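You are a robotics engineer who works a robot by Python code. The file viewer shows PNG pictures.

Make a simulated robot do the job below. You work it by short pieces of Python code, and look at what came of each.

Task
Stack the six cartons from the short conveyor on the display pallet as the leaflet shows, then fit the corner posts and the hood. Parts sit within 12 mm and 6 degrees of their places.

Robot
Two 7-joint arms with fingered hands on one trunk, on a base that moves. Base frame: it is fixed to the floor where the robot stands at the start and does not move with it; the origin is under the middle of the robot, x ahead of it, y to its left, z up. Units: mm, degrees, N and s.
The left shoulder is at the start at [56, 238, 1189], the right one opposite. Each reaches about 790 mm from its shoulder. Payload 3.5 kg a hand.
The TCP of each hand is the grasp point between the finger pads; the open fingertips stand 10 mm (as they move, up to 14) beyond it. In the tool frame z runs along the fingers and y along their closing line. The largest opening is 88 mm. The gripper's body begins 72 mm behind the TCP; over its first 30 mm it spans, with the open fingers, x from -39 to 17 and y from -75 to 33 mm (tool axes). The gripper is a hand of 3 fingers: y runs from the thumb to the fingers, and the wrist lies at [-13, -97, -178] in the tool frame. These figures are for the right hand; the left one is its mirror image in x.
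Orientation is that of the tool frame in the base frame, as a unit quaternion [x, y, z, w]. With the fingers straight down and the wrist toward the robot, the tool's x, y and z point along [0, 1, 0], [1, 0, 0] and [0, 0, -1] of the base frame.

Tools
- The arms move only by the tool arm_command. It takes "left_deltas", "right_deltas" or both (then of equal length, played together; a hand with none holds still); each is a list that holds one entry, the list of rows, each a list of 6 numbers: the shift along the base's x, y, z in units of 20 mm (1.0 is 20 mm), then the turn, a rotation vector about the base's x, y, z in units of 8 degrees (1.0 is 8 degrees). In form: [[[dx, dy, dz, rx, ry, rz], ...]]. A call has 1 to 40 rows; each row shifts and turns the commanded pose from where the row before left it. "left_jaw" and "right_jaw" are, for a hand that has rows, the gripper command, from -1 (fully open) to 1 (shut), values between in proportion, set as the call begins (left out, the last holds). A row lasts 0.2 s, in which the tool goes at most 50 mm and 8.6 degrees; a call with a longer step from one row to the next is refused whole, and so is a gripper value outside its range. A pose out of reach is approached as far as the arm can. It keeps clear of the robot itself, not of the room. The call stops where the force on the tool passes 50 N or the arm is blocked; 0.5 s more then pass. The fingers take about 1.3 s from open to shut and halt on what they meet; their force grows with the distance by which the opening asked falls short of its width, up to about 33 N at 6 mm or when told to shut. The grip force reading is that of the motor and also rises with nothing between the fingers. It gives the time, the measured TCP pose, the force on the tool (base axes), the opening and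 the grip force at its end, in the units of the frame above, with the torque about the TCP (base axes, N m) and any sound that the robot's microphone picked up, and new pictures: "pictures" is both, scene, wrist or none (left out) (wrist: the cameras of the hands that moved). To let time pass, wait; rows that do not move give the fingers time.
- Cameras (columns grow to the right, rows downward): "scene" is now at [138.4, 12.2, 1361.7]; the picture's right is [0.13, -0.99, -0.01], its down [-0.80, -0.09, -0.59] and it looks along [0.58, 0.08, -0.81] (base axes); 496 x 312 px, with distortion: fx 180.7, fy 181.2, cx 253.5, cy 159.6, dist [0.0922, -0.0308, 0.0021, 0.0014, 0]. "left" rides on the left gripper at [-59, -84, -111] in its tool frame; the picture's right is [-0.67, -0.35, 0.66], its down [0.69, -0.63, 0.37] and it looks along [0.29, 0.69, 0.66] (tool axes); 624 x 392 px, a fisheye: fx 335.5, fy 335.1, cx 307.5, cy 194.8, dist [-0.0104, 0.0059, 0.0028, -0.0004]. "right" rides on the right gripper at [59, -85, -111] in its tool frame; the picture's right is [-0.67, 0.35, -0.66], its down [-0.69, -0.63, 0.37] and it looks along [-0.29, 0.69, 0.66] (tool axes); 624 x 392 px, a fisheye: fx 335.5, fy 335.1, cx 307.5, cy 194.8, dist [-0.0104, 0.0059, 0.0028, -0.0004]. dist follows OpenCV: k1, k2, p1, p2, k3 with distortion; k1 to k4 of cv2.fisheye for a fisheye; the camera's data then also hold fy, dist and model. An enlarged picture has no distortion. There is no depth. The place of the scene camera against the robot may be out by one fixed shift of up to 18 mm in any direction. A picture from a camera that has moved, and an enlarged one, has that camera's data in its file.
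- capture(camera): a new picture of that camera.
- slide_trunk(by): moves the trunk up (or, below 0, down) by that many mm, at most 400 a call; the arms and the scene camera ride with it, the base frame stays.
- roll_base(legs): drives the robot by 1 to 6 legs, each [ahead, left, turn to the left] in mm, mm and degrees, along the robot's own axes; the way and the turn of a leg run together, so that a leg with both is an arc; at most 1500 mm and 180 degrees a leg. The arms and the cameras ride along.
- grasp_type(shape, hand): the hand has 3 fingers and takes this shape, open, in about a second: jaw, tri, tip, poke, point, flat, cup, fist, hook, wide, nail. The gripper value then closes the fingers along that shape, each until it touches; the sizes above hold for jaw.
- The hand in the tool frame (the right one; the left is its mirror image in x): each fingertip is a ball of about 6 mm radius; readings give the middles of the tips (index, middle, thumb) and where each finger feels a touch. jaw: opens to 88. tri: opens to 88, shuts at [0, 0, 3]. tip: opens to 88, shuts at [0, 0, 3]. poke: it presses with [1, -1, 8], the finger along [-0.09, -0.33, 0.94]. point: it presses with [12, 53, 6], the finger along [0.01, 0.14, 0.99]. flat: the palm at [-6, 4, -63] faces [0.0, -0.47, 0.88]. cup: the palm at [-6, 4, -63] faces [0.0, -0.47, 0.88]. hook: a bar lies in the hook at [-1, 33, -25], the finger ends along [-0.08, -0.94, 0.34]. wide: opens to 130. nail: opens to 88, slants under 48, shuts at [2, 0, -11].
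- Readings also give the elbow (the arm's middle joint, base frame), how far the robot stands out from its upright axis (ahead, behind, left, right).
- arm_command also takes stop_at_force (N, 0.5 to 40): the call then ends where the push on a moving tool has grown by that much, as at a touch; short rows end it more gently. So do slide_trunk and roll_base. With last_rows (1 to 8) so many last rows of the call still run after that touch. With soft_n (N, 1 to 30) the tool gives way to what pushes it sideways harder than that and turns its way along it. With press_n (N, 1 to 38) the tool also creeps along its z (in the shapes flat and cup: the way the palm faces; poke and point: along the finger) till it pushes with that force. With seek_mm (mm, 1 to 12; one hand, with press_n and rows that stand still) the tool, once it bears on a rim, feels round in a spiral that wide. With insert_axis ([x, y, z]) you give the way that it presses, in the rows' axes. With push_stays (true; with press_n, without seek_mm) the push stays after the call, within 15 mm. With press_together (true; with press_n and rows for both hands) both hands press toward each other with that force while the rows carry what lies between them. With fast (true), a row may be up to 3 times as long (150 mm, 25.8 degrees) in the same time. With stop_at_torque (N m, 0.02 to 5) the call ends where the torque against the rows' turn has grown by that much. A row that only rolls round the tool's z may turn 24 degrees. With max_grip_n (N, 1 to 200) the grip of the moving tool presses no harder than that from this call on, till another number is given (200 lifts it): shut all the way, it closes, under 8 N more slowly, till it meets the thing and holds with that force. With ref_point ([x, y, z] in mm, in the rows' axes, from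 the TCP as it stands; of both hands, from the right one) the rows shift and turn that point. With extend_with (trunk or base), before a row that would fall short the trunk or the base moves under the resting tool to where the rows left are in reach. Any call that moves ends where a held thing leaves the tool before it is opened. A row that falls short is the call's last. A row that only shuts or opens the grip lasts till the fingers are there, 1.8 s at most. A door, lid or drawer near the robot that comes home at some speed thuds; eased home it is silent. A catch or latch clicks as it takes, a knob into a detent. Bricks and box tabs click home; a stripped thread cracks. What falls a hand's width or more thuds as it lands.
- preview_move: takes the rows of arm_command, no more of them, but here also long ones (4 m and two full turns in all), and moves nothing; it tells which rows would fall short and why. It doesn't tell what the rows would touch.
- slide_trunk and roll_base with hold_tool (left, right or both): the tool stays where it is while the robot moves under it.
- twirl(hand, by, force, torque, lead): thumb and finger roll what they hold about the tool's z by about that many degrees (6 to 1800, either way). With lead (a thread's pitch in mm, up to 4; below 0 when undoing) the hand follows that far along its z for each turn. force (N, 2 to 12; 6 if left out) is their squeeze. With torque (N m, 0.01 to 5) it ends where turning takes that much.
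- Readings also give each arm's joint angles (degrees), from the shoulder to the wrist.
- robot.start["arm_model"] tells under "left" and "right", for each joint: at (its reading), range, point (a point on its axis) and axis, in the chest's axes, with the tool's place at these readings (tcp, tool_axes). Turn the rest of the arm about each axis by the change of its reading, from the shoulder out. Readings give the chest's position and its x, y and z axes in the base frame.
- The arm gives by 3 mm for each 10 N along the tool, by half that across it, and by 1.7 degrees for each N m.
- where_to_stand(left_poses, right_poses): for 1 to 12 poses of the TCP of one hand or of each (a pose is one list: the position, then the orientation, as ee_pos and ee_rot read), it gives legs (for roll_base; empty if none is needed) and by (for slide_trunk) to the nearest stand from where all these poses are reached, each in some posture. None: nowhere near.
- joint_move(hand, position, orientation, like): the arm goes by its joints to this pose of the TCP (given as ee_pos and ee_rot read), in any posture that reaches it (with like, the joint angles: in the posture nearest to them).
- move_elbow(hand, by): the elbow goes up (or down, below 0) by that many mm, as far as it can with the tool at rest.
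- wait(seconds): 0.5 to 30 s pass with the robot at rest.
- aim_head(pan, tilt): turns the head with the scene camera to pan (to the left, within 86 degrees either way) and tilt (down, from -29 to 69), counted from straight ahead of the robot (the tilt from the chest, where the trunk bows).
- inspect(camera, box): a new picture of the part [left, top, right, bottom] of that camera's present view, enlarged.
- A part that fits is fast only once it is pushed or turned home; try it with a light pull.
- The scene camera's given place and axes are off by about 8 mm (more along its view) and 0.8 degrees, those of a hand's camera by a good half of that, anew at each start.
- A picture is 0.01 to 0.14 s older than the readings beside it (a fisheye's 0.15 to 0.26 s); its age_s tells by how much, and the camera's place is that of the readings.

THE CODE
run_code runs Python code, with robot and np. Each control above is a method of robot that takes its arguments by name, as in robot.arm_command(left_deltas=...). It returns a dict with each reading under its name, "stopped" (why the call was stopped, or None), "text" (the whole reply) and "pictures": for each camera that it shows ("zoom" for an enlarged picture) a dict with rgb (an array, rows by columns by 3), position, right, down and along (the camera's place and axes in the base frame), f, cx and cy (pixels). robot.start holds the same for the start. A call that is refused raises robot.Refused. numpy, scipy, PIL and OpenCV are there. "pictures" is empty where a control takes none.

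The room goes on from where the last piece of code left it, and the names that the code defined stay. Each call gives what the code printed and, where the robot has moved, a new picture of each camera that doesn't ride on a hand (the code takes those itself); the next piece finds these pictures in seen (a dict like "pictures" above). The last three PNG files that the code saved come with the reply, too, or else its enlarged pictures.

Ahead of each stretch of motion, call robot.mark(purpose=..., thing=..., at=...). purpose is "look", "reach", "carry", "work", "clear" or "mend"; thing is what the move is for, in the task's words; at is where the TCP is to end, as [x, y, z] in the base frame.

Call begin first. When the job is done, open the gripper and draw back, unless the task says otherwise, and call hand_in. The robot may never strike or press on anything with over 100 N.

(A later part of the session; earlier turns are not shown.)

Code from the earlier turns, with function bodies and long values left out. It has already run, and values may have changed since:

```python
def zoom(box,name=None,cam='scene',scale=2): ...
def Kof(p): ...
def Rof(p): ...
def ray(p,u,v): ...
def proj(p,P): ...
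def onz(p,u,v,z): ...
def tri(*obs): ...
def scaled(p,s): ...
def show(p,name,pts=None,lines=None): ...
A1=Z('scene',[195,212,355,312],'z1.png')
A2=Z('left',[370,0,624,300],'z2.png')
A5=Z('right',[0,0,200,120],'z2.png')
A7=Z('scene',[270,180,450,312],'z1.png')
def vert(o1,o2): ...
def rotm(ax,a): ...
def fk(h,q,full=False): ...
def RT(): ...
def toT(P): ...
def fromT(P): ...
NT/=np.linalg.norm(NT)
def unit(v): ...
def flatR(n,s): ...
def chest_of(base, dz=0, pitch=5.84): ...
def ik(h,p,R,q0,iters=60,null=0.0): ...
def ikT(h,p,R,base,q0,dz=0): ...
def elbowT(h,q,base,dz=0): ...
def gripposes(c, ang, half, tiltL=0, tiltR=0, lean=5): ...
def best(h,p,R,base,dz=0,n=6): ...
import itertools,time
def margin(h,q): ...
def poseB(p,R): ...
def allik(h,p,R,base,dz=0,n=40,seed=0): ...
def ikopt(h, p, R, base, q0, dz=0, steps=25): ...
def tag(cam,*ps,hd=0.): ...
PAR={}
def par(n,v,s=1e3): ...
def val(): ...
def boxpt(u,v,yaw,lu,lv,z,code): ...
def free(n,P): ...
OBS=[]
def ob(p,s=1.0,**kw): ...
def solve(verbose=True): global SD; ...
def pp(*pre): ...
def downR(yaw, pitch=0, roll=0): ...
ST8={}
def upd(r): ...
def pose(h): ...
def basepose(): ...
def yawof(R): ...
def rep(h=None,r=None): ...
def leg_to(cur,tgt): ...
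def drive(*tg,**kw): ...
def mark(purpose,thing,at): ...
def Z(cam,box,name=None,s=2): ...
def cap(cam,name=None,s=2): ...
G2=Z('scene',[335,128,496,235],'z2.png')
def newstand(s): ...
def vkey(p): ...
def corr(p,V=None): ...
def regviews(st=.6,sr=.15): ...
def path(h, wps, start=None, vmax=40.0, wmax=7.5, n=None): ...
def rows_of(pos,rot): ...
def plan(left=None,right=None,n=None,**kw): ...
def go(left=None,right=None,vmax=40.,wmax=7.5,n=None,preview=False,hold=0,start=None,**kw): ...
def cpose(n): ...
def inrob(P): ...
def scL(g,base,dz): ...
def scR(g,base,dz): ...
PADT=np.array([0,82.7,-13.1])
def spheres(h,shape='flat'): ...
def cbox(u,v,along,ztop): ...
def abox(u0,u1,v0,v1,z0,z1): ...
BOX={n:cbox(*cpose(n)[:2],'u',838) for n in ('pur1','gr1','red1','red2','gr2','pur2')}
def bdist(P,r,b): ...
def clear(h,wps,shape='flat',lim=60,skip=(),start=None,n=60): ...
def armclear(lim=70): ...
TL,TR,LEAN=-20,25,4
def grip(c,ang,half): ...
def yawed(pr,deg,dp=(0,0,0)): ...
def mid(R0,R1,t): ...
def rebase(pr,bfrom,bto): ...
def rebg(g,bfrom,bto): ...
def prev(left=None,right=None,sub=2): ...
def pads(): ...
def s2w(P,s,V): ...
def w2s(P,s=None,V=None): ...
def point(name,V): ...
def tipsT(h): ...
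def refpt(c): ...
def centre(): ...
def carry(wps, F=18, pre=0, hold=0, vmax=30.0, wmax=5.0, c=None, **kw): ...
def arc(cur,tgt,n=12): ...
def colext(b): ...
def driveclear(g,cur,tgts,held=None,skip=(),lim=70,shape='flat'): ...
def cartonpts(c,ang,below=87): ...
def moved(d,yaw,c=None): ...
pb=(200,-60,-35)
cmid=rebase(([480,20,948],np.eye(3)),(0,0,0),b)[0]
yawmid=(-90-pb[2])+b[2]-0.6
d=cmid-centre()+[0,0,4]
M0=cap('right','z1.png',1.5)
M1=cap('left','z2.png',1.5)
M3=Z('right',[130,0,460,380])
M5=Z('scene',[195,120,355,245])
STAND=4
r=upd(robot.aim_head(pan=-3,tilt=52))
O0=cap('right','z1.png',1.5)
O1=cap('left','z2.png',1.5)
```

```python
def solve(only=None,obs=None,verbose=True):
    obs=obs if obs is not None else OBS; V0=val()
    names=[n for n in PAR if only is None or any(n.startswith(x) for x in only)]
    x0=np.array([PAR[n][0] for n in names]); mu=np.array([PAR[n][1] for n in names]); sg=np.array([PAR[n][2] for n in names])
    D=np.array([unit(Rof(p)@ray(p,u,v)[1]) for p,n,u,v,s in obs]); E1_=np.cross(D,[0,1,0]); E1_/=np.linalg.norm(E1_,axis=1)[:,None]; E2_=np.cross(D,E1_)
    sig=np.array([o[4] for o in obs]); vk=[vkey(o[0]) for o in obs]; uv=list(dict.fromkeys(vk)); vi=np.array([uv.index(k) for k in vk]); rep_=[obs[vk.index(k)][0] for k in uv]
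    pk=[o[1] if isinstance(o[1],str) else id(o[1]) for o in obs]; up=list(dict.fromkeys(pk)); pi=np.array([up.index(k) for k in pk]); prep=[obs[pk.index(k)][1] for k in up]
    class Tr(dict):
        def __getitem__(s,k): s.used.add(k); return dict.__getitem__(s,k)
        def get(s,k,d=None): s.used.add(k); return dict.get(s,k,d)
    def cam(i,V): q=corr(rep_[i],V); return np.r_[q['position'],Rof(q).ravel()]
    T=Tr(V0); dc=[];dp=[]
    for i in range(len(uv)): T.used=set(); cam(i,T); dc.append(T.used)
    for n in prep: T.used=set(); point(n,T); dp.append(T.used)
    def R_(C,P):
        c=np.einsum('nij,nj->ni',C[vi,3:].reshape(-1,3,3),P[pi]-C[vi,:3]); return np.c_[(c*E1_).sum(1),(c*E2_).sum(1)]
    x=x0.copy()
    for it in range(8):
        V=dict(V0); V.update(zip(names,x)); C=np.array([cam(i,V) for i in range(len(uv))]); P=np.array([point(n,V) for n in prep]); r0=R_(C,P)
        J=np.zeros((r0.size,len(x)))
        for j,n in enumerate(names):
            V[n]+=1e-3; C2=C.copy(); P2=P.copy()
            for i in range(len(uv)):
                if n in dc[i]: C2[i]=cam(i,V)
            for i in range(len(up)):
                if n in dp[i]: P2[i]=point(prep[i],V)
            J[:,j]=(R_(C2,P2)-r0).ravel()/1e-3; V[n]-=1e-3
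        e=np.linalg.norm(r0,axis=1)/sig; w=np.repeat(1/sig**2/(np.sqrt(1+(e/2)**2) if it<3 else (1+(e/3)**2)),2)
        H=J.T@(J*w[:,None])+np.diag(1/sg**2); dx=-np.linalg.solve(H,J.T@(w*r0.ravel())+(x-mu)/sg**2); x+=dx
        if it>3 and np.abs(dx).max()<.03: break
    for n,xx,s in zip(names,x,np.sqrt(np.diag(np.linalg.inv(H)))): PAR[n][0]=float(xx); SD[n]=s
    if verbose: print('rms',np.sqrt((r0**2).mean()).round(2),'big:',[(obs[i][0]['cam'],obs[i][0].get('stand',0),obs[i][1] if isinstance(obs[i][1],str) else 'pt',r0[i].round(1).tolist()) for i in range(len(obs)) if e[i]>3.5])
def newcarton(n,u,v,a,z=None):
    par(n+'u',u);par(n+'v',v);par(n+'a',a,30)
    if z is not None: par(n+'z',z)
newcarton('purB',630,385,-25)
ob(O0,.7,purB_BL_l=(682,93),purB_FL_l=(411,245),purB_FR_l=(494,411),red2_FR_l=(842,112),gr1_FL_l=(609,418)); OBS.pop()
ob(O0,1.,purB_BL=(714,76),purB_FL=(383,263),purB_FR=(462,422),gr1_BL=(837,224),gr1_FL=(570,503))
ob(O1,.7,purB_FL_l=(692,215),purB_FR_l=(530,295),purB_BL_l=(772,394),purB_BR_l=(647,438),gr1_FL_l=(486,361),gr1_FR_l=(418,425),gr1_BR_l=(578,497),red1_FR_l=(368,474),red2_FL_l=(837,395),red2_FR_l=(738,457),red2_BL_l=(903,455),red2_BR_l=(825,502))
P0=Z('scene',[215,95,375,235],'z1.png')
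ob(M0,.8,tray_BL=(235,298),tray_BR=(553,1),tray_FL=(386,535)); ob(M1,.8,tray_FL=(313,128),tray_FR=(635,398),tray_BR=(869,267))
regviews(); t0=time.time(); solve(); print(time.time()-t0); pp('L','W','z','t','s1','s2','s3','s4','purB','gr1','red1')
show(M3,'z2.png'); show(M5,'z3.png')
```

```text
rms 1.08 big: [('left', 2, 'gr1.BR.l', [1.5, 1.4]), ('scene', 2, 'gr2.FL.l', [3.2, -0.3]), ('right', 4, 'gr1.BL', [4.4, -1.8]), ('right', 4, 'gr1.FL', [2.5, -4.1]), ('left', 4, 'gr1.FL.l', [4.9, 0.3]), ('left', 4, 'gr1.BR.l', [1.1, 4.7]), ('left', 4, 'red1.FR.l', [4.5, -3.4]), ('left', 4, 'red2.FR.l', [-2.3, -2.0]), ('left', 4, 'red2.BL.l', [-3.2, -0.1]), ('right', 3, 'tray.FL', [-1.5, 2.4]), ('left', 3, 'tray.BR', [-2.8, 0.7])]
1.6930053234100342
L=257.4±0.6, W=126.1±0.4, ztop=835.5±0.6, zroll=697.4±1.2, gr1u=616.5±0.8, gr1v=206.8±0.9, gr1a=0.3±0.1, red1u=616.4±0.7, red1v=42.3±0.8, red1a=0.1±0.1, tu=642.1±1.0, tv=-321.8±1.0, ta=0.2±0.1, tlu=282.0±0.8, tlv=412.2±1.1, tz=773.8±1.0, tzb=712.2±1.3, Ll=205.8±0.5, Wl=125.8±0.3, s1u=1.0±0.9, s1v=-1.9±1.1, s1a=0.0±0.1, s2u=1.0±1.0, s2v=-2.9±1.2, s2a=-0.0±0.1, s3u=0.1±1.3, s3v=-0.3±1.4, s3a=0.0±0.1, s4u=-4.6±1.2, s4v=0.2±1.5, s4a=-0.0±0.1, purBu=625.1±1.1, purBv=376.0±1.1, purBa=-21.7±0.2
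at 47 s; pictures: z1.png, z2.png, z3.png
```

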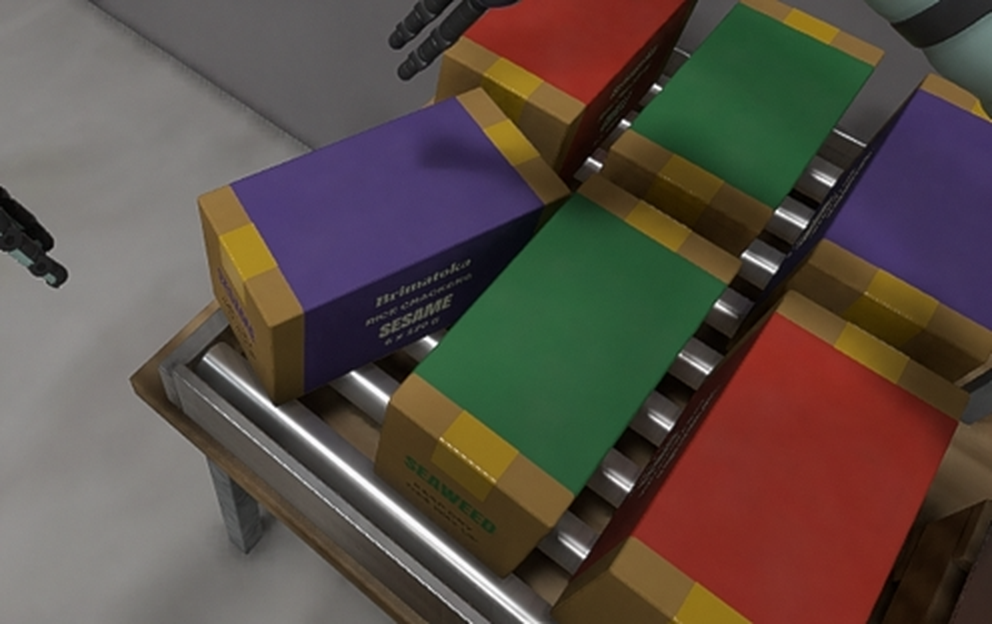

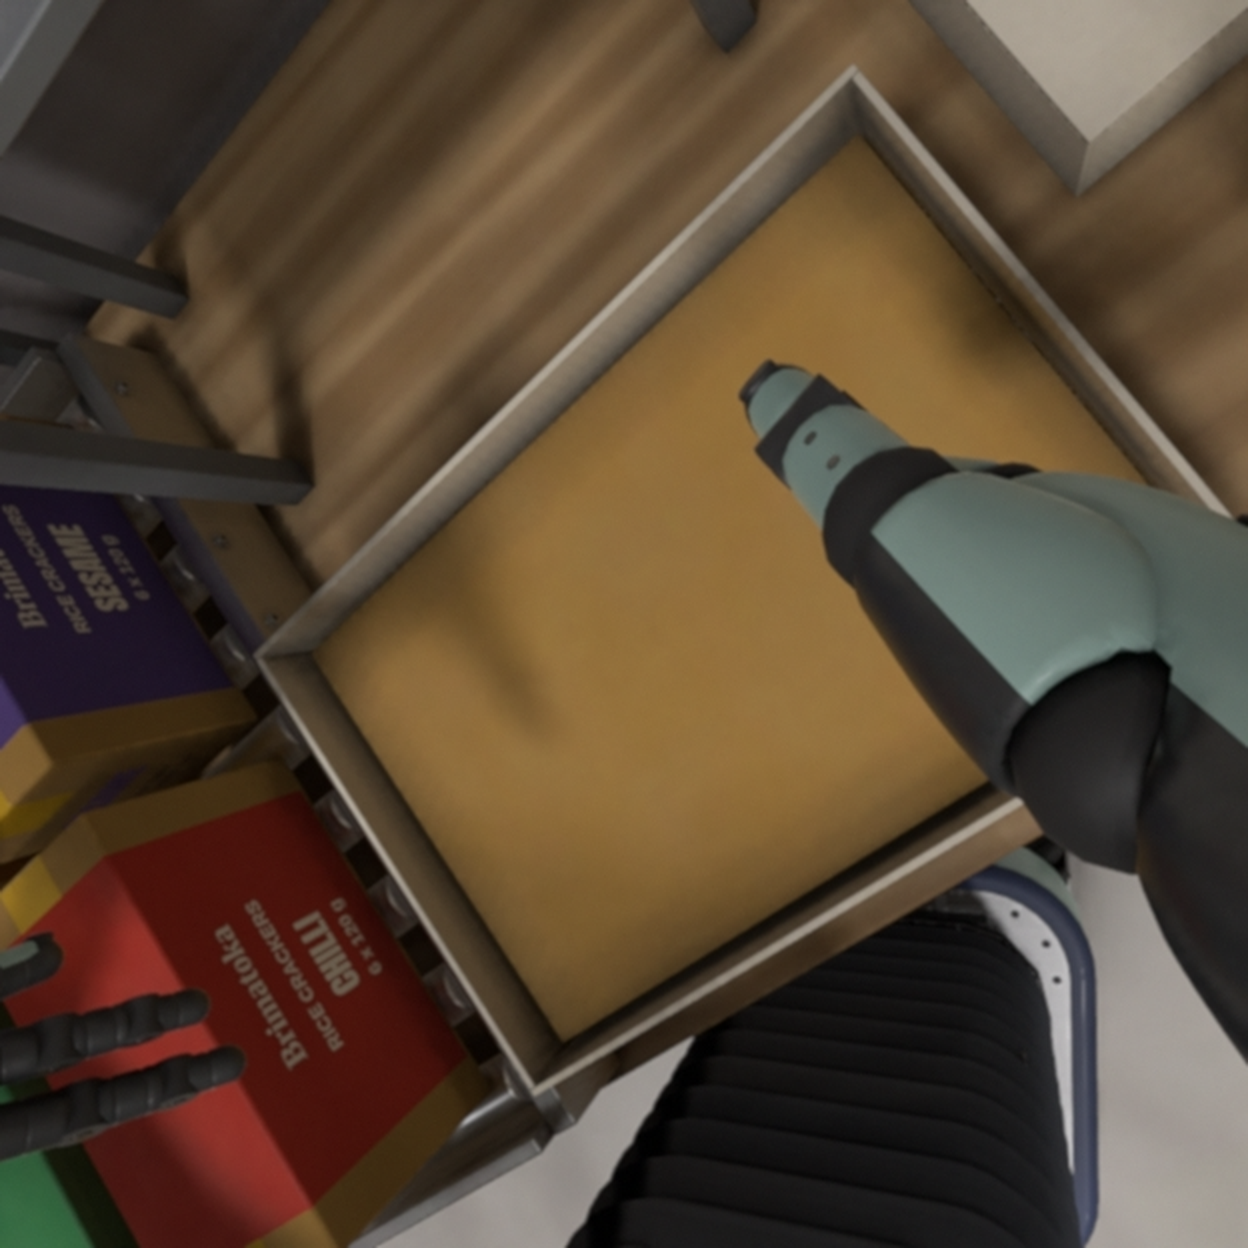

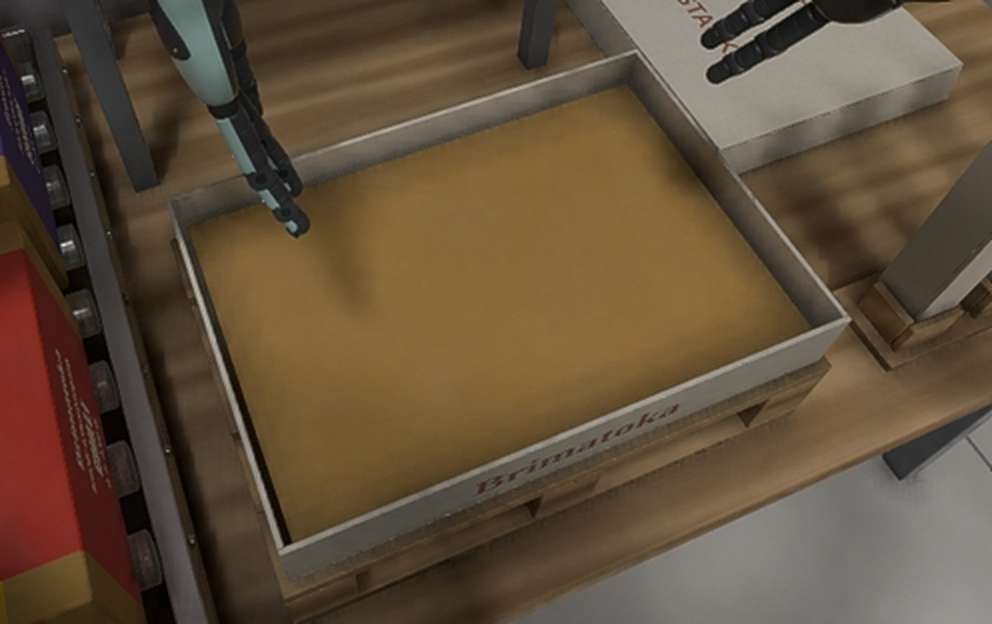

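```python
newcarton('grB',615,205,0)
OBS[:]=[(o[0],o[1].replace('gr1','grB'),*o[2:]) if (o[0].get('stand')==4 and isinstance(o[1],str)) else o for o in OBS]
par('dlu',258);par('dlv',388);par('dz',745)
_point3=point
def point(name,V):
    if isinstance(name,str) and name.startswith('deck.'): return boxpt(V['tu'],V['tv'],V['ta'],V['dlu'],V['dlv'],V['dz'],name[5:7])
    if isinstance(name,str) and name.startswith('hood.'): return boxpt(V['hoodu'],V['hoodv'],V['hooda'],V['hoodL'],V['hoodW'],V['ztab'] if name.endswith('.b') else V['hoodz'],name[5:7])
    return _point3(name,V)
par('hoodu',930);par('hoodv',-740);par('hooda',0,5);par('hoodL',420);par('hoodW',285);par('hoodz',670);par('ztab',628)
OBS[:]=[(o[0],{'hBL':'hood.BL','hBR':'hood.BR'}.get(o[1],o[1]),*o[2:]) if isinstance(o[1],str) else o for o in OBS]
for k in [k for k in PAR if k.startswith('hB')]: PAR.pop(k)
ob(M3,.6,tray_BL=(255,655),tray_BR=(853,65),tray_FL=(531,1092),deck_BL=(314,653),deck_BR=(860,135),deck_FL=(566,1043),hood_FL=(1089,142),hood_FL_b=(1079,193))
ob(M5,.8,tray_BL=(169,199),tray_BR=(638,51),tray_FR=(850,320),tray_FL=(279,550),deck_BL=(189,228),deck_BR=(627,84),hood_FL=(721,152),hood_FR=(962,64),hood_FR_b=(947,100))
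ob(A7,1.2,hood_FR=(507,268),hood_FR_b=(506,303)); ob(A1,1.,deck_BR=(633,150),deck_BL=(133,288)); ob(A2,1.,deck_BR=(453,217)); ob(A5,1.,deck_BL=(992,351)); ob(G2,1.,deck_BR=(657,153))
ob(P0,.8,purB_FL_l=(232,184),purB_FR_l=(304,311),purB_BL_l=(457,99),purB_BR_l=(544,207),grB_BL_l=(575,193),grB_BR_l=(728,286),grB_FL_l=(414,370),grB_FR_l=(573,497),red1_BL_l=(776,311),red1_BR_l=(960,421),red1_FL_l=(631,536),gr2_FL_l=(632,128),gr2_FR_l=(776,210),gr2_BR_l=(874,67),red2_FR_l=(587,101))
regviews(); solve(); pp('L','W','z','t','d','s1','s2','s3','s4','pur','gr','red','hood','scene','left','right')
def cnow(n): V=val(); return np.r_[w2s([V[n+'u'],V[n+'v'],0])[:2],V[n+'a']-V.get(f's{STAND}a',0)]
print(cnow('purB'),cnow('grB'),cnow('red2'))
```

```text
rms 1.15 big: [('left', 2, 'gr1.BR.l', [1.6, 1.5]), ('scene', 2, 'gr2.FL.l', [3.2, -0.5]), ('left', 4, 'grB.BR.l', [1.5, 2.8]), ('left', 4, 'red1.FR.l', [6.7, -2.9]), ('left', 4, 'red2.BL.l', [-3.6, 0.2]), ('right', 3, 'tray.FL', [-1.9, 3.7]), ('left', 3, 'tray.BR', [-2.8, 0.8]), ('right', 3, 'tray.FL', [-2.1, -1.5]), ('right', 3, 'hood.FL', [-0.4, -3.3]), ('scene', 3, 'hood.FR', [-2.8, -2.1]), ('scene', 3, 'hood.FR.b', [4.6, 0.7]), ('scene', 0, 'hood.FR.b', [6.1, -0.1]), ('scene', 4, 'red1.BL.l', [2.4, -5.0]), ('scene', 4, 'red1.BR.l', [2.7, -4.8]), ('scene', 4, 'red1.FL.l', [1.7, -4.3]), ('scene', 4, 'red2.FR.l', [-1.2, -3.5])]
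scene_tx=2.4±1.7, scene_rx=0.2±0.1, scene_ty=3.0±2.2, scene_ry=-0.2±0.1, scene_tz=27.0±2.2, scene_rz=0.9±0.1, left_tx=-1.9±0.7, left_rx=0.0±0.1, left_ty=-0.1±0.7, left_ry=0.0±0.1, left_tz=-0.2±0.8, left_rz=0.2±0.1, right_tx=-2.7±0.7, right_rx=0.0±0.1, right_ty=0.2±0.6, right_ry=0.1±0.1, right_tz=4.4±0.7, right_rz=0.2±0.1, L=257.4±0.6, W=126.1±0.4, ztop=835.5±0.5, zroll=697.6±1.2, pur1u=614.4±0.9, pur1v=371.3±1.0, pur1a=0.5±0.1, gr1u=615.7±0.8, gr1v=206.7±0.8, gr1a=0.4±0.1, red1u=616.2±0.7, red1v=42.3±0.8, red1a=0.2±0.1, red2u=914.6±1.2, red2v=372.8±1.2, red2a=0.4±0.1, gr2u=916.2±1.1, gr2v=208.0±1.1, gr2a=0.5±0.1, pur2u=917.1±1.2, pur2v=43.7±1.0, pur2a=0.2±0.2, tu=641.7±0.9, tv=-321.3±0.9, ta=0.2±0.1, tlu=281.2±0.7, tlv=411.5±1.0, tz=774.1±1.0, tzb=712.3±1.2, Ll=205.8±0.4, Wl=125.9±0.3, s1u=0.6±0.9, s1v=-2.1±1.1, s1a=0.1±0.1, s2u=0.4±1.0, s2v=-3.0±1.2, s2a=-0.0±0.1, s3u=-1.3±1.1, s3v=-0.1±1.2, s3a=0.0±0.1, s4u=-3.3±1.2, s4v=0.4±1.4, s4a=-0.1±0.1, purBu=626.8±1.1, purBv=376.3±1.1, purBa=-22.0±0.2, grBu=621.3±1.0, grBv=206.5±1.0, grBa=-0.9±0.2, dlu=264.5±1.1, dlv=394.2±1.2, dz=743.3±1.2, hoodu=929.1±2.3, hoodv=-743.2±2.4, hooda=0.2±0.2, hoodL=415.0±2.3, hoodW=284.6±1.7, hoodz=673.1±2.3, ztab=623.6±3.3
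[629.28 377.03 -21.82] [624.21 207.23  -0.79] [917.07 374.22   0.58]
at 47 s; pictures: none, as the robot has not moved
```

```python
LEAN=2; DEPTH=75; ZT=835.5
def grip(c,ang,half,half_r=None):
    g=gripposes(c,ang,half,TL,TR,LEAN); a=np.array([np.cos(np.radians(ang)),np.sin(np.radians(ang)),0]); f=np.cross([0,0,1],a)
    g['left']=(g['left'][0]+f*(TL*.6),g['left'][1]); g['right']=(g['right'][0]+f*(TR*.6)+a*((half_r or half)-half),g['right'][1]); return g
for n in ('red2','gr2','pur2'): BOX[n]=cbox(*cnow(n)[:2],'u',ZT)
BOX['gr1']=cbox(*cnow('grB')[:2],'u',ZT); BOX['red1']=cbox(624,43,'u',ZT)
u,v,a=cnow('purB'); b=basepose()
seq=[grip([u,v,868],a,128.7+12,128.7+7),grip([u,v,ZT-DEPTH+10],a,128.7+8,128.7+5),grip([u,v,ZT-DEPTH],a,128.7+1)]
clear('right',[s['right'] for s in seq]); clear('left',[s['left'] for s in seq])
more=[grip([u,v,930],a,128.7),rebg(grip([705,-256,930],-90,128.7),pb,b),rebg(grip([705,-256,806],-90,128.7),pb,b)]
prev([s['left'] for s in seq+more],[s['right'] for s in seq+more])
for h,q0 in (('left',ST8['left_joint angles']),('right',ST8['right_joint angles'])):
    print(ikopt(h,*seq[-1][h],b,q0))
```

```text
right clearance {'gr1': 6, 'red2': 9, 'gr2': 23, 'conv': 40}
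left clearance {'conv': 47}
every row is in reach
(array([  40.95,   13.43,  -25.38,   77.34,   90.15, -106.25, -169.  ]), np.float64(6.987432535308471))
(array([ 44.18,  37.24, -34.86,  65.55, 104.49, -77.27,  93.68]), 0)
at 47 s; pictures: scene
```

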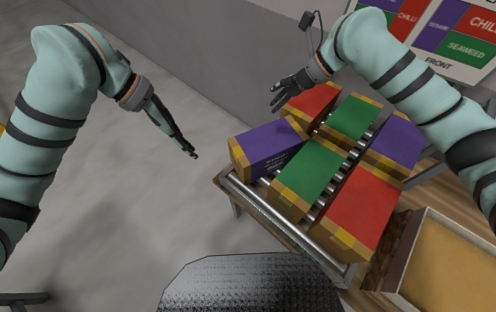

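```python
mark('mend','sesame carton',[u,v,ZT-DEPTH])
r=drive((198,170,28)); STAND=5; newstand(5)
u,v,a=cnow('purB')
g=grip([u,v,868],a,128.7+12,128.7+7)
clear('right',[g['right']]); clear('left',[g['left']])
r=go(left=[g['left']],right=[g['right']]); pads()
Q0_=cap('right','z1.png',1.5); Q1_=cap('left','z2.png',1.5)
```

```text
base [194.  167.9  28.3] None
right clearance {'gr1': 59, 'red2': 29}
left clearance {}
t=50.4 left p=[544.  418.1 933.6] yaw=-167.2 z=[ 0.77 -0.48 -0.41] F=[-0.7 -0.2 -1. ] T=[ 0.02  0.02 -0.03] open=0.1 grip=0.1 q=[  33.   29.  -25.  118.  101. -115. -130.] elbow=[211. 585. 958.]
  > left joints allow a turn about the tool's z of: [210.0, -190.0]
  > right joints allow a turn about the tool's z of: [70.0, -120.0]
t=50.4 right p=[703.1 329.1 931.5] yaw=19.1 z=[-0.77  0.51 -0.4 ] F=[-0.3 -0.1  0.6] T=[-0.02 -0.02  0.02] open=0.0 grip=0.2 q=[ 52.  40. -35.  79. 116. -94. 106.] elbow=[ 626.  -31. 1046.]
  > left joints allow a turn about the tool's z of: [210.0, -190.0]
  > right joints allow a turn about the tool's z of: [70.0, -120.0]
left pad [490.8 414.6 869.1] tips [[494.0, 425.5, 871.6], [482.2, 407.7, 868.6], [500.5, 461.0, 897.7]]
right pad [758.5 338.1 869.3] tips [[767.8, 342.7, 877.4], [761.4, 330.9, 862.0], [770.7, 346.9, 922.5]]
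at 50 s; pictures: scene, z1.png, z2.png
```

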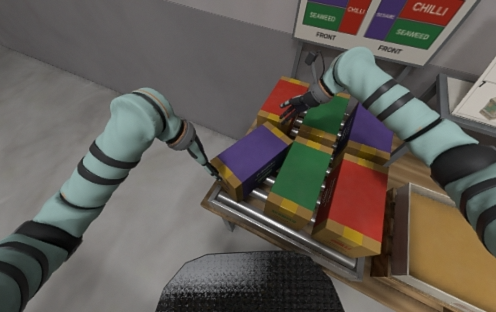

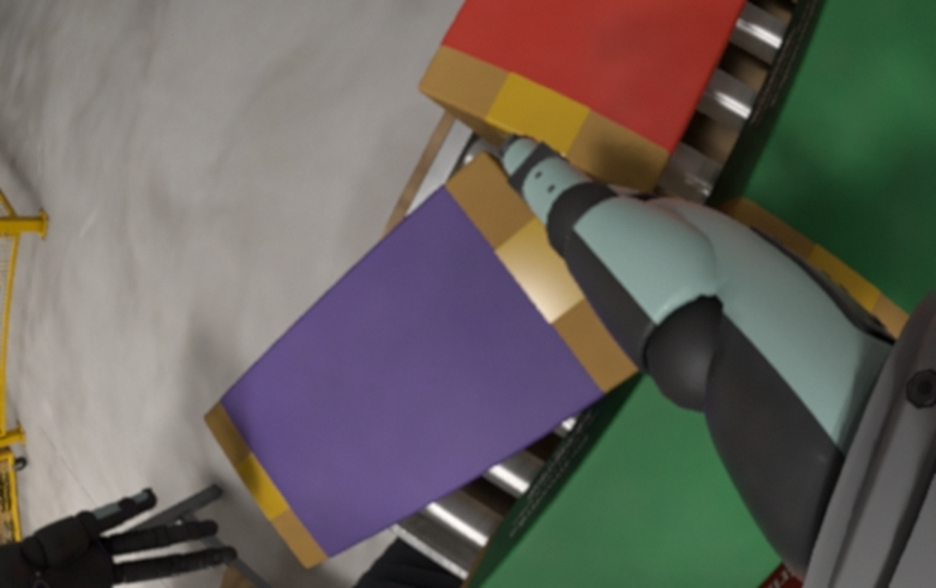

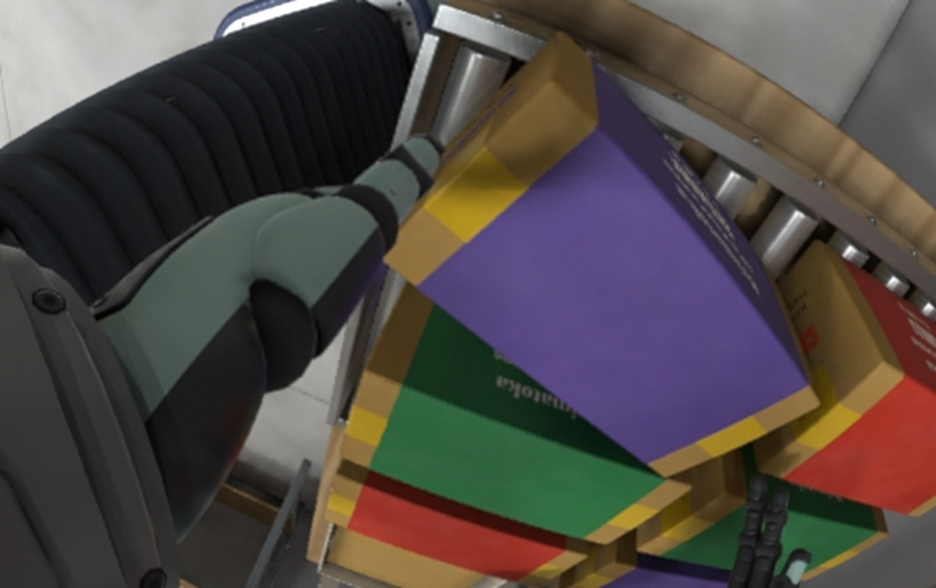

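```python
newcarton('redB',620,42,0)
OBS[:]=[(o[0],o[1].replace('red1','redB'),*o[2:]) if (o[0].get('stand')==4 and isinstance(o[1],str)) else o for o in OBS]
ob(Q0_,.6,purB_BL_l=(444,184),purB_BR_l=(606,393),purB_FL_l=(220,401),purB_FR_l=(329,557),red2_FL_l=(442,45),red2_FR_l=(671,153))
ob(Q1_,.6,purB_FL_l=(599,124),purB_FR_l=(418,287),purB_BL_l=(809,384),purB_BR_l=(648,463),grB_FL_l=(403,385),grB_FR_l=(369,468),grB_BR_l=(582,538),red2_FL_l=(905,377))
regviews(); solve(); pp('s5','purB','grB','redB'); u,v,a=cnow('purB'); print(u,v,a,cnow('red2'))
seq=[grip([u,v,ZT-DEPTH+12],a,128.7+8,128.7+5),grip([u,v,ZT-DEPTH],a,128.7+.5)]
r=go(left=[s['left'] for s in seq],right=[s['right'] for s in seq],vmax=20)
def squeeze(F=30,n=12):
    z=[[[0.]*6]*n]; r=upd(robot.arm_command(left_deltas=z,right_deltas=z,press_n=F,press_together=True,ref_point=refpt(centre()))); rep('left'); rep('right',r); hold_info(); return r
def hold_info():
    for h in ('left','right'): print(h,'tips n',(np.array(ST8[h+'_fingertips'])@NT).round(1))
    pl,pr=pose('left'),pose('right'); print('pad distance',np.linalg.norm(pl[0]+pl[1]@PADT-pr[0]-pr[1]@PADT).round(1))
r=squeeze()
```

```text
rms 1.04 big: [('left', 2, 'gr1.BR.l', [1.6, 1.6]), ('scene', 2, 'gr2.FL.l', [3.2, -0.2]), ('scene', 2, 'gr2.BL.l', [-2.8, 0.7]), ('left', 4, 'grB.BR.l', [1.3, 3.0]), ('left', 4, 'redB.FR.l', [0.7, -4.1]), ('left', 4, 'red2.BL.l', [-3.4, -0.1]), ('right', 3, 'tray.FL', [-1.8, 3.6]), ('right', 3, 'tray.FL', [-2.0, -1.5]), ('right', 3, 'hood.FL', [-0.4, -3.2]), ('scene', 3, 'hood.FR', [-2.6, -2.0]), ('scene', 3, 'hood.FR.b', [4.9, 0.6]), ('scene', 0, 'hood.FR.b', [6.3, -0.2]), ('scene', 4, 'red2.FR.l', [-0.5, -4.2])]
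purBu=628.5±0.9, purBv=376.9±0.9, purBa=-21.7±0.1, grBu=623.7±0.9, grBv=206.7±0.9, grBa=-0.8±0.2, s5u=-0.5±1.1, s5v=-0.4±1.3, s5a=-0.0±0.1, redBu=625.0±1.1, redBv=43.3±1.0, redBa=0.1±0.3
628.9087935071452 377.3066326375556 -21.69578205292774 [915.13 374.31   0.54]
t=53.2 left p=[560.1 418.9 825. ] yaw=-167.0 z=[ 0.78 -0.47 -0.42] F=[ 0.1  1.  -0.2] T=[ 0.03  0.05 -0.06] open=0.1 grip=0.1 q=[  23.   19.  -25.  104.   82. -104. -153.] elbow=[185. 528. 916.]
  > left_touch: [-, [9.0, 86.8, -12.6], -]
  > right_touch: [-, [-8.4, 87.7, -11.8], -]
  > left joints allow a turn about the tool's z of: [260.0, -210.0]
  > right joints allow a turn about the tool's z of: [50.0, -80.0]
t=53.2 right p=[699.6 332.7 821.1] yaw=19.2 z=[-0.77  0.5  -0.4 ] F=[ 0.5 -0.4  0.1] T=[-0.01 -0.02  0.  ] open=0.0 grip=0.1 q=[ 46.  30. -35.  65. 105. -87.  89.] elbow=[ 589.   -5. 1000.]
  > left_touch: [-, [9.0, 86.8, -12.6], -]
  > right_touch: [-, [-8.4, 87.7, -11.8], -]
  > left joints allow a turn about the tool's z of: [260.0, -210.0]
  > right joints allow a turn about the tool's z of: [50.0, -80.0]
t=56.1 left p=[566.8 415.3 821.7] yaw=-168.1 z=[ 0.78 -0.45 -0.44] F=[-29.2  12.4   1. ] T=[0.39 0.45 0.3 ] open=0.1 grip=0.0 q=[  25.   19.  -26.  102.   81. -105. -151.] elbow=[198. 525. 918.]
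t=56.1 right p=[695.4 337.7 823.2] yaw=16.2 z=[-0.74  0.52 -0.41] F=[ 27.9 -11.3  -0.3] T=[-0.2  -0.27 -0.81] open=0.0 grip=0.2 q=[ 45.  31. -35.  68. 103. -85.  93.] elbow=[ 594.  -10. 1000.]
  > left_touch: [[-10.0, 80.0, -17.7], [8.9, 87.9, -14.0], [-19.8, 5.0, -55.9]]
  > right_touch: [[9.9, 79.9, -18.0], [-8.6, 89.0, -13.8], [25.7, 25.3, -47.4]]
  > left joints allow a turn about the tool's z of: [260.0, -210.0]
  > right joints allow a turn about the tool's z of: [50.0, -90.0]
left tips n [-56.2 -57.4 -57.1]
right tips n [-57.6 -57.6 -57.4]
pad distance 249.2
at 56 s; pictures: scene
```

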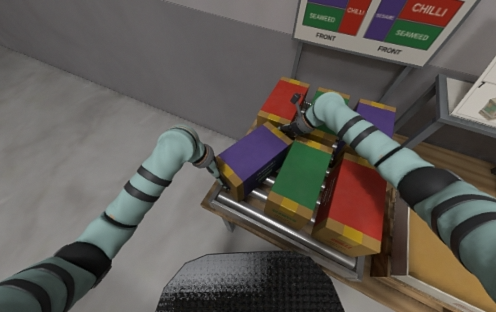

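```python
mark('carry','sesame carton',[705,-330,880])
b=basepose(); c=centre(); cmid=rebase(([480,10,c[2]+175],np.eye(3)),(0,0,0),b)[0]
r=carry([((-2,5,60),0),((-4,8,140),-1),(cmid-c,(-90-pb[2])+b[2]-a)],F=30,hold=4,vmax=22); hold_info()
R1=cap('right','z1.png',1.5); R2=cap('left','z2.png',1.5)
```

```text
t=59.6 left p=[550.9 445.  996.6] yaw=-172.6 z=[ 0.73 -0.52 -0.44] F=[-26.   13.9  -5.5] T=[0.28 0.45 0.11] open=80.9 grip=0.0 q=[  44.   38.  -24.  116.  117. -116. -127.] elbow=[ 233.  631. 1019.]
t=59.6 right p=[674.1 356.8 995.5] yaw=10.7 z=[-0.69  0.59 -0.42] F=[ 26.6 -13.1  -3.8] T=[-0.15 -0.33 -0.79] open=80.4 grip=0.0 q=[ 57.  44. -38.  93. 113. -92. 126.] elbow=[ 637.  -35. 1079.]
  > left_touch: [[-10.1, 80.3, -18.0], [8.7, 88.5, -14.3], [-21.1, 4.8, -56.4]]
  > right_touch: [[8.3, 79.5, -17.3], [-12.1, 88.4, -14.7], [25.6, 27.1, -46.7]]
  > left joints allow a turn about the tool's z of: [290.0, -180.0]
  > right joints allow a turn about the tool's z of: [60.0, -150.0]
centre [613.6 402.1 933.8] moved [-18.3  24.  173.7]
left tips n [-56.2 -57.4 -56.9]
right tips n [-57.  -56.6 -58.5]
pad distance 251.0
at 60 s; pictures: scene, z1.png, z2.png
```

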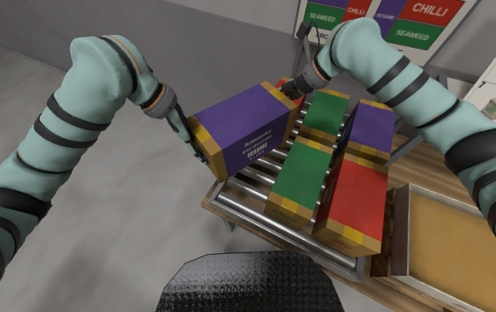

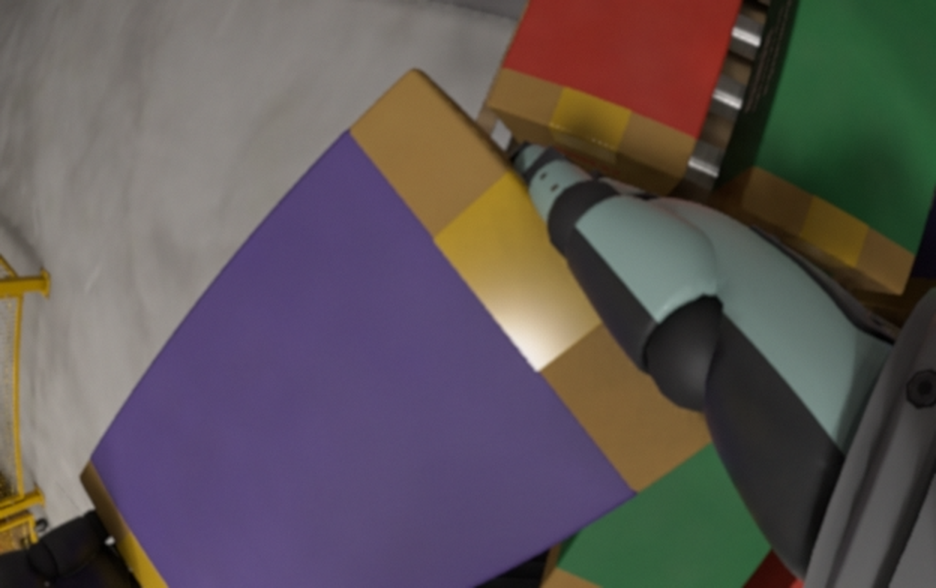

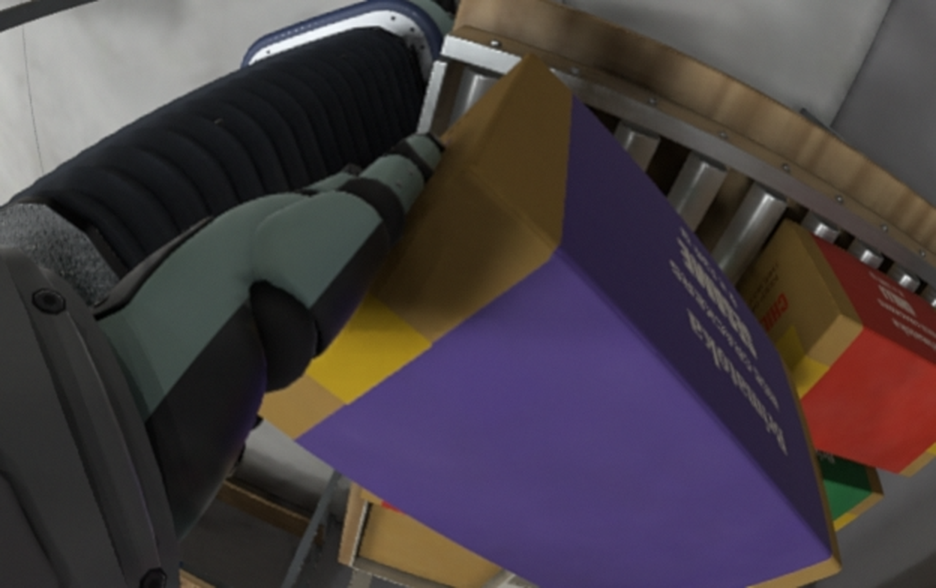

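```python
def sq(): return [round(float(np.linalg.norm(ST8[h+'_ft_force'][:2])),1) for h in ('left','right')], round(float(-ST8['left_ft_force'][2]-ST8['right_ft_force'][2]),1)
r=upd(robot.wait(seconds=1)); print(sq()); hold_info()
if min(sq()[0])>22:
    pb=(196,-60,-35)
    r=drive(pb); STAND=6; newstand(6); rep(None,r); print(sq(),centre())
    r=upd(robot.aim_head(pan=12,tilt=48))
    S2_=cap('scene','z3.png',2)
```

```text
([29.3, 29.1], 7.8)
left tips n [-56.2 -56.5 -57.7]
right tips n [-57.4 -56.6 -58. ]
pad distance 251.3
base [195.9 -53.8 -36.6] None
t=75.8 left p=[ 594.  -259.8  998.9] yaw=122.0 z=[-0.17 -0.88 -0.44] F=[ 1.1 29.5 -4.2] T=[ 0.73 -0.06 -0.03] open=80.7 grip=0.1 q=[  45.   38.  -25.  116.  117. -117. -127.] elbow=[ 631.  104. 1020.]
t=75.8 right p=[ 567.  -408.5  996.3] yaw=-54.6 z=[ 0.24  0.87 -0.43] F=[ -0.2 -30.4  -4.2] T=[-0.7   0.1  -0.74] open=0.0 grip=0.1 q=[ 58.  44. -38.  93. 112. -93. 126.] elbow=[ 199. -541. 1080.]
  > left_touch: [[-8.6, 79.1, -17.6], [10.5, 88.2, -12.6], [-21.4, 5.7, -55.2]]
  > right_touch: [[9.9, 78.8, -18.2], [-8.6, 88.2, -14.5], [25.2, 25.4, -47.8]]
([29.5, 30.4], 8.4) [ 582.22 -334.81  935.76]
at 77 s; pictures: scene, z3.png
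```

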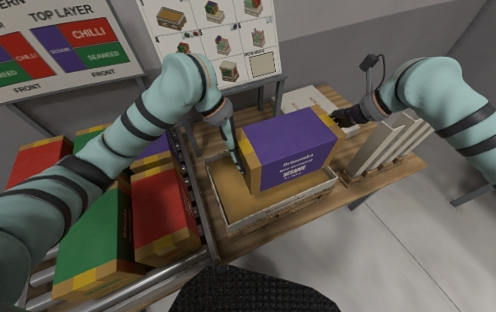

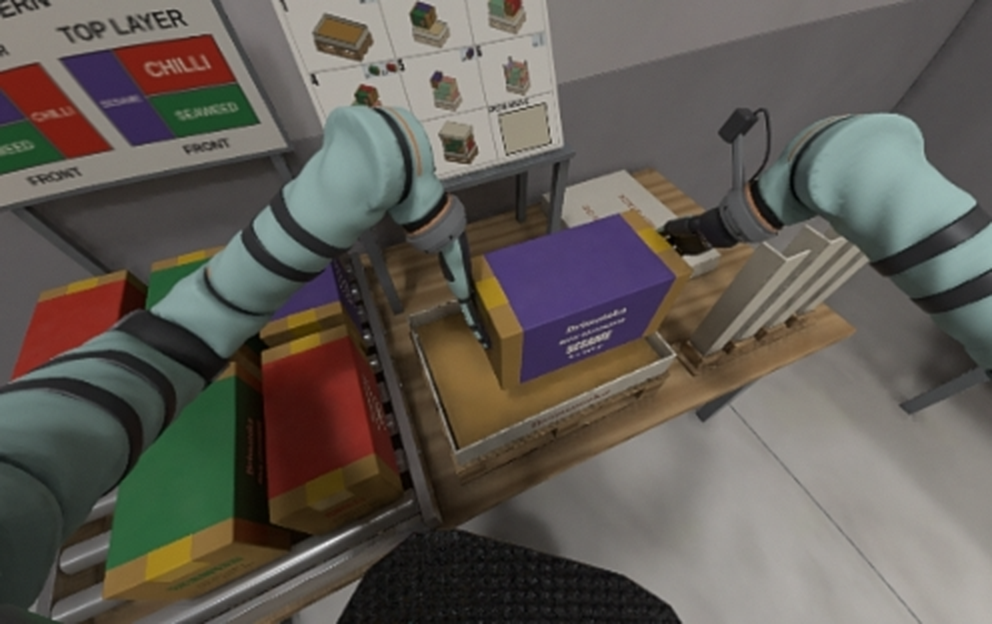

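```python
def slot(du,dv): V=val(); a=np.radians(V['ta']); return w2s([V['tu']+du*np.cos(a)-dv*np.sin(a),V['tv']+du*np.sin(a)+dv*np.cos(a),0])[:2], V['ta']-V.get(f's{STAND}a',0)
t,ta=slot(65.5,65.5); c=centre()
d=np.r_[t,850]-c
r=carry([(d*[.7,.7,.35],1.2),(d,1.8)],F=30,hold=3,vmax=25)
T0=cap('right','z1.png',1.5); T1=cap('left','z2.png',1.5); T2=Z('scene',[185,100,355,245],'z3.png')
```

```text
t=80.0 left p=[ 718.6 -179.9  910.6] yaw=123.3 z=[-0.14 -0.89 -0.44] F=[ 0.2 28.7 -4. ] T=[ 0.68 -0.15 -0.06] open=0.0 grip=0.1 q=[  32.   42.  -12.   97.  115. -116. -158.] elbow=[603. 162. 992.]
t=80.0 right p=[ 693.6 -327.7  907.7] yaw=-52.7 z=[ 0.21  0.88 -0.42] F=[  0.5 -29.7  -4.9] T=[-0.59  0.13 -0.73] open=0.0 grip=0.0 q=[ 67.  15. -45.  56.  99. -80. 110.] elbow=[ 320. -441. 1060.]
  > left_touch: [[-10.1, 78.1, -17.7], [9.3, 88.6, -14.2], [-21.7, 6.1, -55.7]]
  > right_touch: [[9.0, 80.3, -19.6], [-9.1, 87.9, -13.8], [23.5, 24.5, -48.0]]
  > left joints allow a turn about the tool's z of: [20.0, -260.0]
  > right joints allow a turn about the tool's z of: [20.0, -90.0]
centre [ 707.9 -254.   847.2] moved [125.5  80.5 -88.4]
at 80 s; pictures: scene, z1.png, z2.png, z3.png
```

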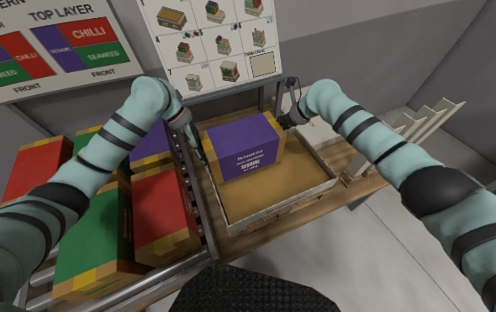

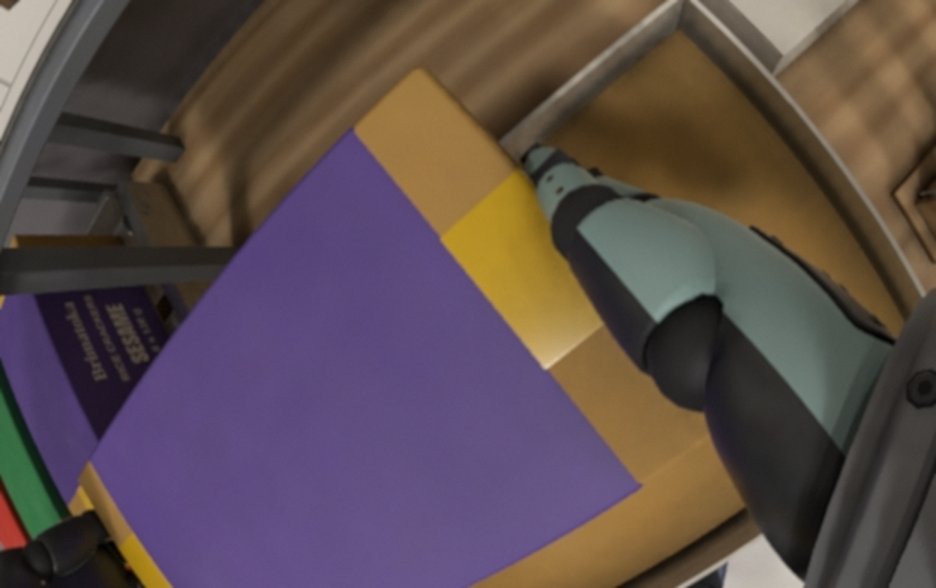

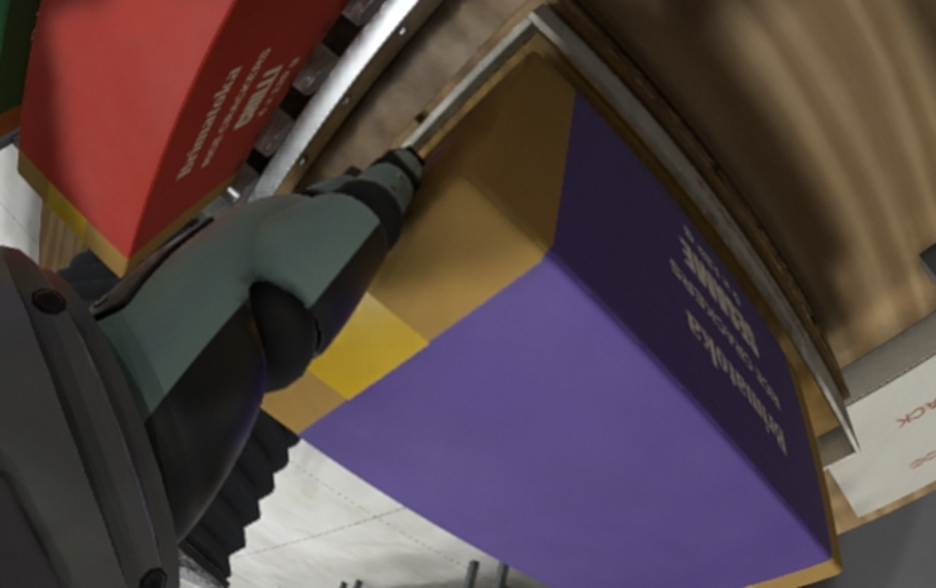

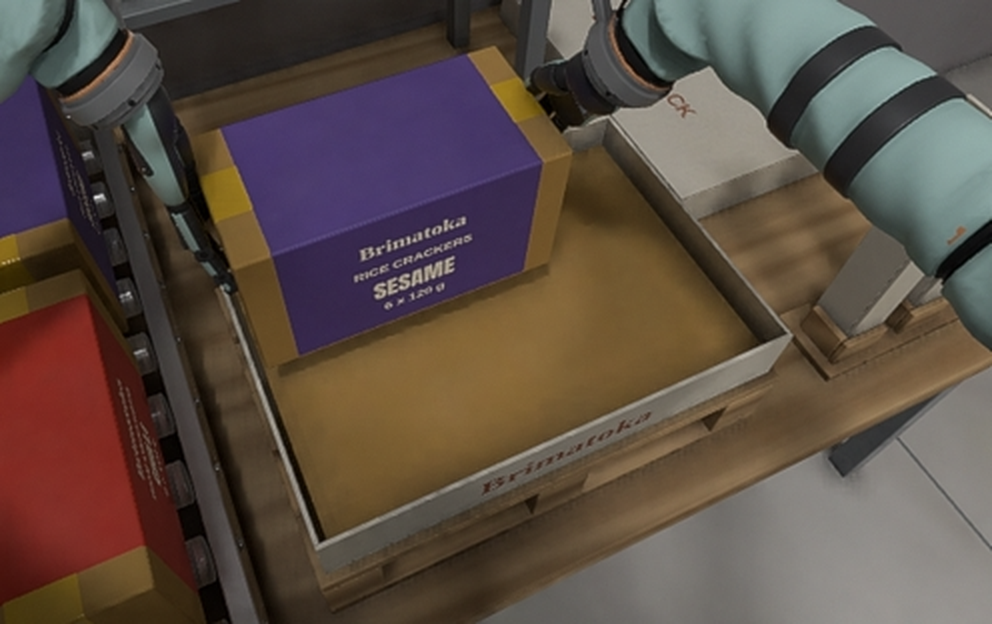

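```python
_point4=point
def heldR(n,V): return rotm([0,0,1],np.radians(V[n+'a']))@rotm([0,1,0],np.radians(V[n+'p']))@rotm([1,0,0],np.radians(V[n+'r']))
def point(name,V):
    if isinstance(name,str) and name[0]=='H':
        a=name.split('.'); n=a[0]; k=a[2] if len(a)>2 else ''
        lu,lv=(V['Ll'],V['Wl']) if 'l' in k else (V['L'],V['W'])
        loc=np.array([(-.5 if a[1][0]=='F' else .5)*lu,(.5 if a[1][1]=='L' else -.5)*lv,0 if 'b' in k else V['ztop']-V['zroll']])
        return np.array([V[n+'u'],V[n+'v'],V[n+'z']])+heldR(n,V)@loc
    return _point4(name,V)
def newheld(n,u,v,z,a): par(n+'u',u);par(n+'v',v);par(n+'z',z);par(n+'a',a,30);par(n+'p',0,10);par(n+'r',0,10)
def obh(p,n,s=.7,**kw): ob(p,s,**{n+'_'+k:v for k,v in kw.items()})
def heldrep(n,du,dv,a0):
    V=val(); pp(n+'u',n+'v',n+'z',n+'a',n+'p',n+'r',f's{STAND}u',f's{STAND}v',f's{STAND}a'); t,ta=slot(du,dv); c=w2s([V[n+'u'],V[n+'v'],V[n+'z']])
    print('bottom middle',c.round(1),'target',t.round(1),'shift',(t-c[:2]).round(1),'yaw fix',round(V['ta']+a0-V[n+'a'],2)); return c,t,V['ta']+a0-V[n+'a']
newheld('H1',707,-256,786,-90)
obh(T0,'H1',BL_l=(354,129),BR_l=(643,485),FL_l=(90,462)); ob(T0,.7,deck_BR=(678,29))
obh(T1,'H1',FL_l=(548,253),FR_l=(298,436),BL_l=(833,556),FL_lb=(577,94)); ob(T1,.8,tray_BL=(544,4),tray_BR=(859,449))
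obh(T2,'H1',FL_l=(220,129),BL_l=(467,54),BR_l=(544,163),FR_l=(272,255),FR_lb=(300,356),BR_lb=(524,270)); ob(T2,.7,tray_BR=(611,116),tray_FR=(791,337),tray_FL=(316,546),deck_BR=(602,144))
regviews(); solve(); pp('t','d','L','W','z'); hc,t,dy=heldrep('H1',65.5,65.5,-90)
```

```text
rms 1.05 big: [('left', 2, 'gr1.BR.l', [1.9, 1.8]), ('scene', 2, 'gr2.FL.l', [3.2, -0.2]), ('scene', 2, 'gr2.BL.l', [-2.7, 0.9]), ('left', 4, 'grB.BR.l', [1.4, 3.1]), ('left', 4, 'redB.FR.l', [0.6, -4.4]), ('left', 4, 'red2.BL.l', [-3.0, 0.0]), ('right', 3, 'tray.FL', [-1.9, 3.6]), ('left', 3, 'tray.BR', [-2.6, 1.0]), ('right', 3, 'tray.FL', [-2.1, -1.5]), ('right', 3, 'hood.FL', [-0.4, -3.0]), ('scene', 3, 'hood.FR', [-2.3, -1.7]), ('scene', 3, 'hood.FR.b', [5.3, 0.7]), ('scene', 0, 'hood.FR.b', [6.5, -0.4]), ('scene', 4, 'red2.FR.l', [-0.6, -4.1]), ('left', 6, 'H1.FL.lb', [1.7, 2.5]), ('left', 6, 'tray.BL', [1.9, -3.3])]
L=257.1±0.6, W=126.1±0.4, ztop=835.9±0.5, zroll=697.3±1.0, tu=642.7±0.8, tv=-321.6±0.8, ta=0.2±0.1, tlu=282.3±0.6, tlv=412.9±0.9, tz=772.6±0.9, tzb=711.0±1.1, Ll=205.2±0.4, Wl=125.7±0.3, dlu=265.8±1.1, dlv=395.7±1.1, dz=741.9±1.1, ztab=620.2±3.3
s6u=-2.2±1.1, s6v=-0.8±1.2, s6a=0.2±0.1, H1u=707.6±1.0, H1v=-253.6±0.9, H1z=782.2±1.1, H1a=-89.5±0.2, H1p=0.4±0.2, H1r=1.0±0.3
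bottom middle [ 709.1 -254.7  782.2] target [ 709.3 -257. ] shift [ 0.3 -2.3] yaw fix -0.33
at 80 s; pictures: none, as the robot has not moved
```

```python
def setdown(sh,dy,dz,F=30):
    r=carry([((sh[0],sh[1],-3),dy),((sh[0],sh[1],-dz),dy)],F=F,hold=3,vmax=9); print(sq(),toT(ST8['left_mean force']),toT(ST8['right_mean force'])); return r
r=setdown((0.3,-2.3),-0.33,42)
T3=Z('scene',[185,100,355,245],'z3.png')
```

```text
t=82.5 left p=[ 718.6 -180.6  871.8] yaw=122.6 z=[-0.14 -0.88 -0.46] F=[ 1.7 29.9  9.3] T=[ 1.18 -0.04 -0.07] open=80.6 grip=0.1 q=[  30.   38.  -12.   93.  109. -114. -164.] elbow=[594. 153. 980.]
t=82.5 right p=[ 695.3 -330.3  869.5] yaw=-53.1 z=[ 0.21  0.87 -0.44] F=[  0.9 -31.4   5. ] T=[-1.13 -0.04 -0.76] open=80.4 grip=0.0 q=[ 65.  12. -45.  49.  96. -76. 102.] elbow=[ 320. -428. 1051.]
  > left_touch: [[-9.2, 78.4, -16.5], [9.6, 87.4, -12.8], [-21.1, 6.1, -55.3]]
  > right_touch: [[10.3, 78.7, -17.3], [-9.2, 87.2, -13.3], [27.6, 25.3, -47.1]]
  > left joints allow a turn about the tool's z of: [10.0, -270.0]
  > right joints allow a turn about the tool's z of: [20.0, -80.0]
centre [ 708.9 -255.8  809.6] moved [  1.   -1.8 -37.6]
([30.0, 31.4], -14.3) [ 3.05 29.42  8.46] [ -0.14 -30.31   4.7 ]
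at 83 s; pictures: scene, z3.png
```

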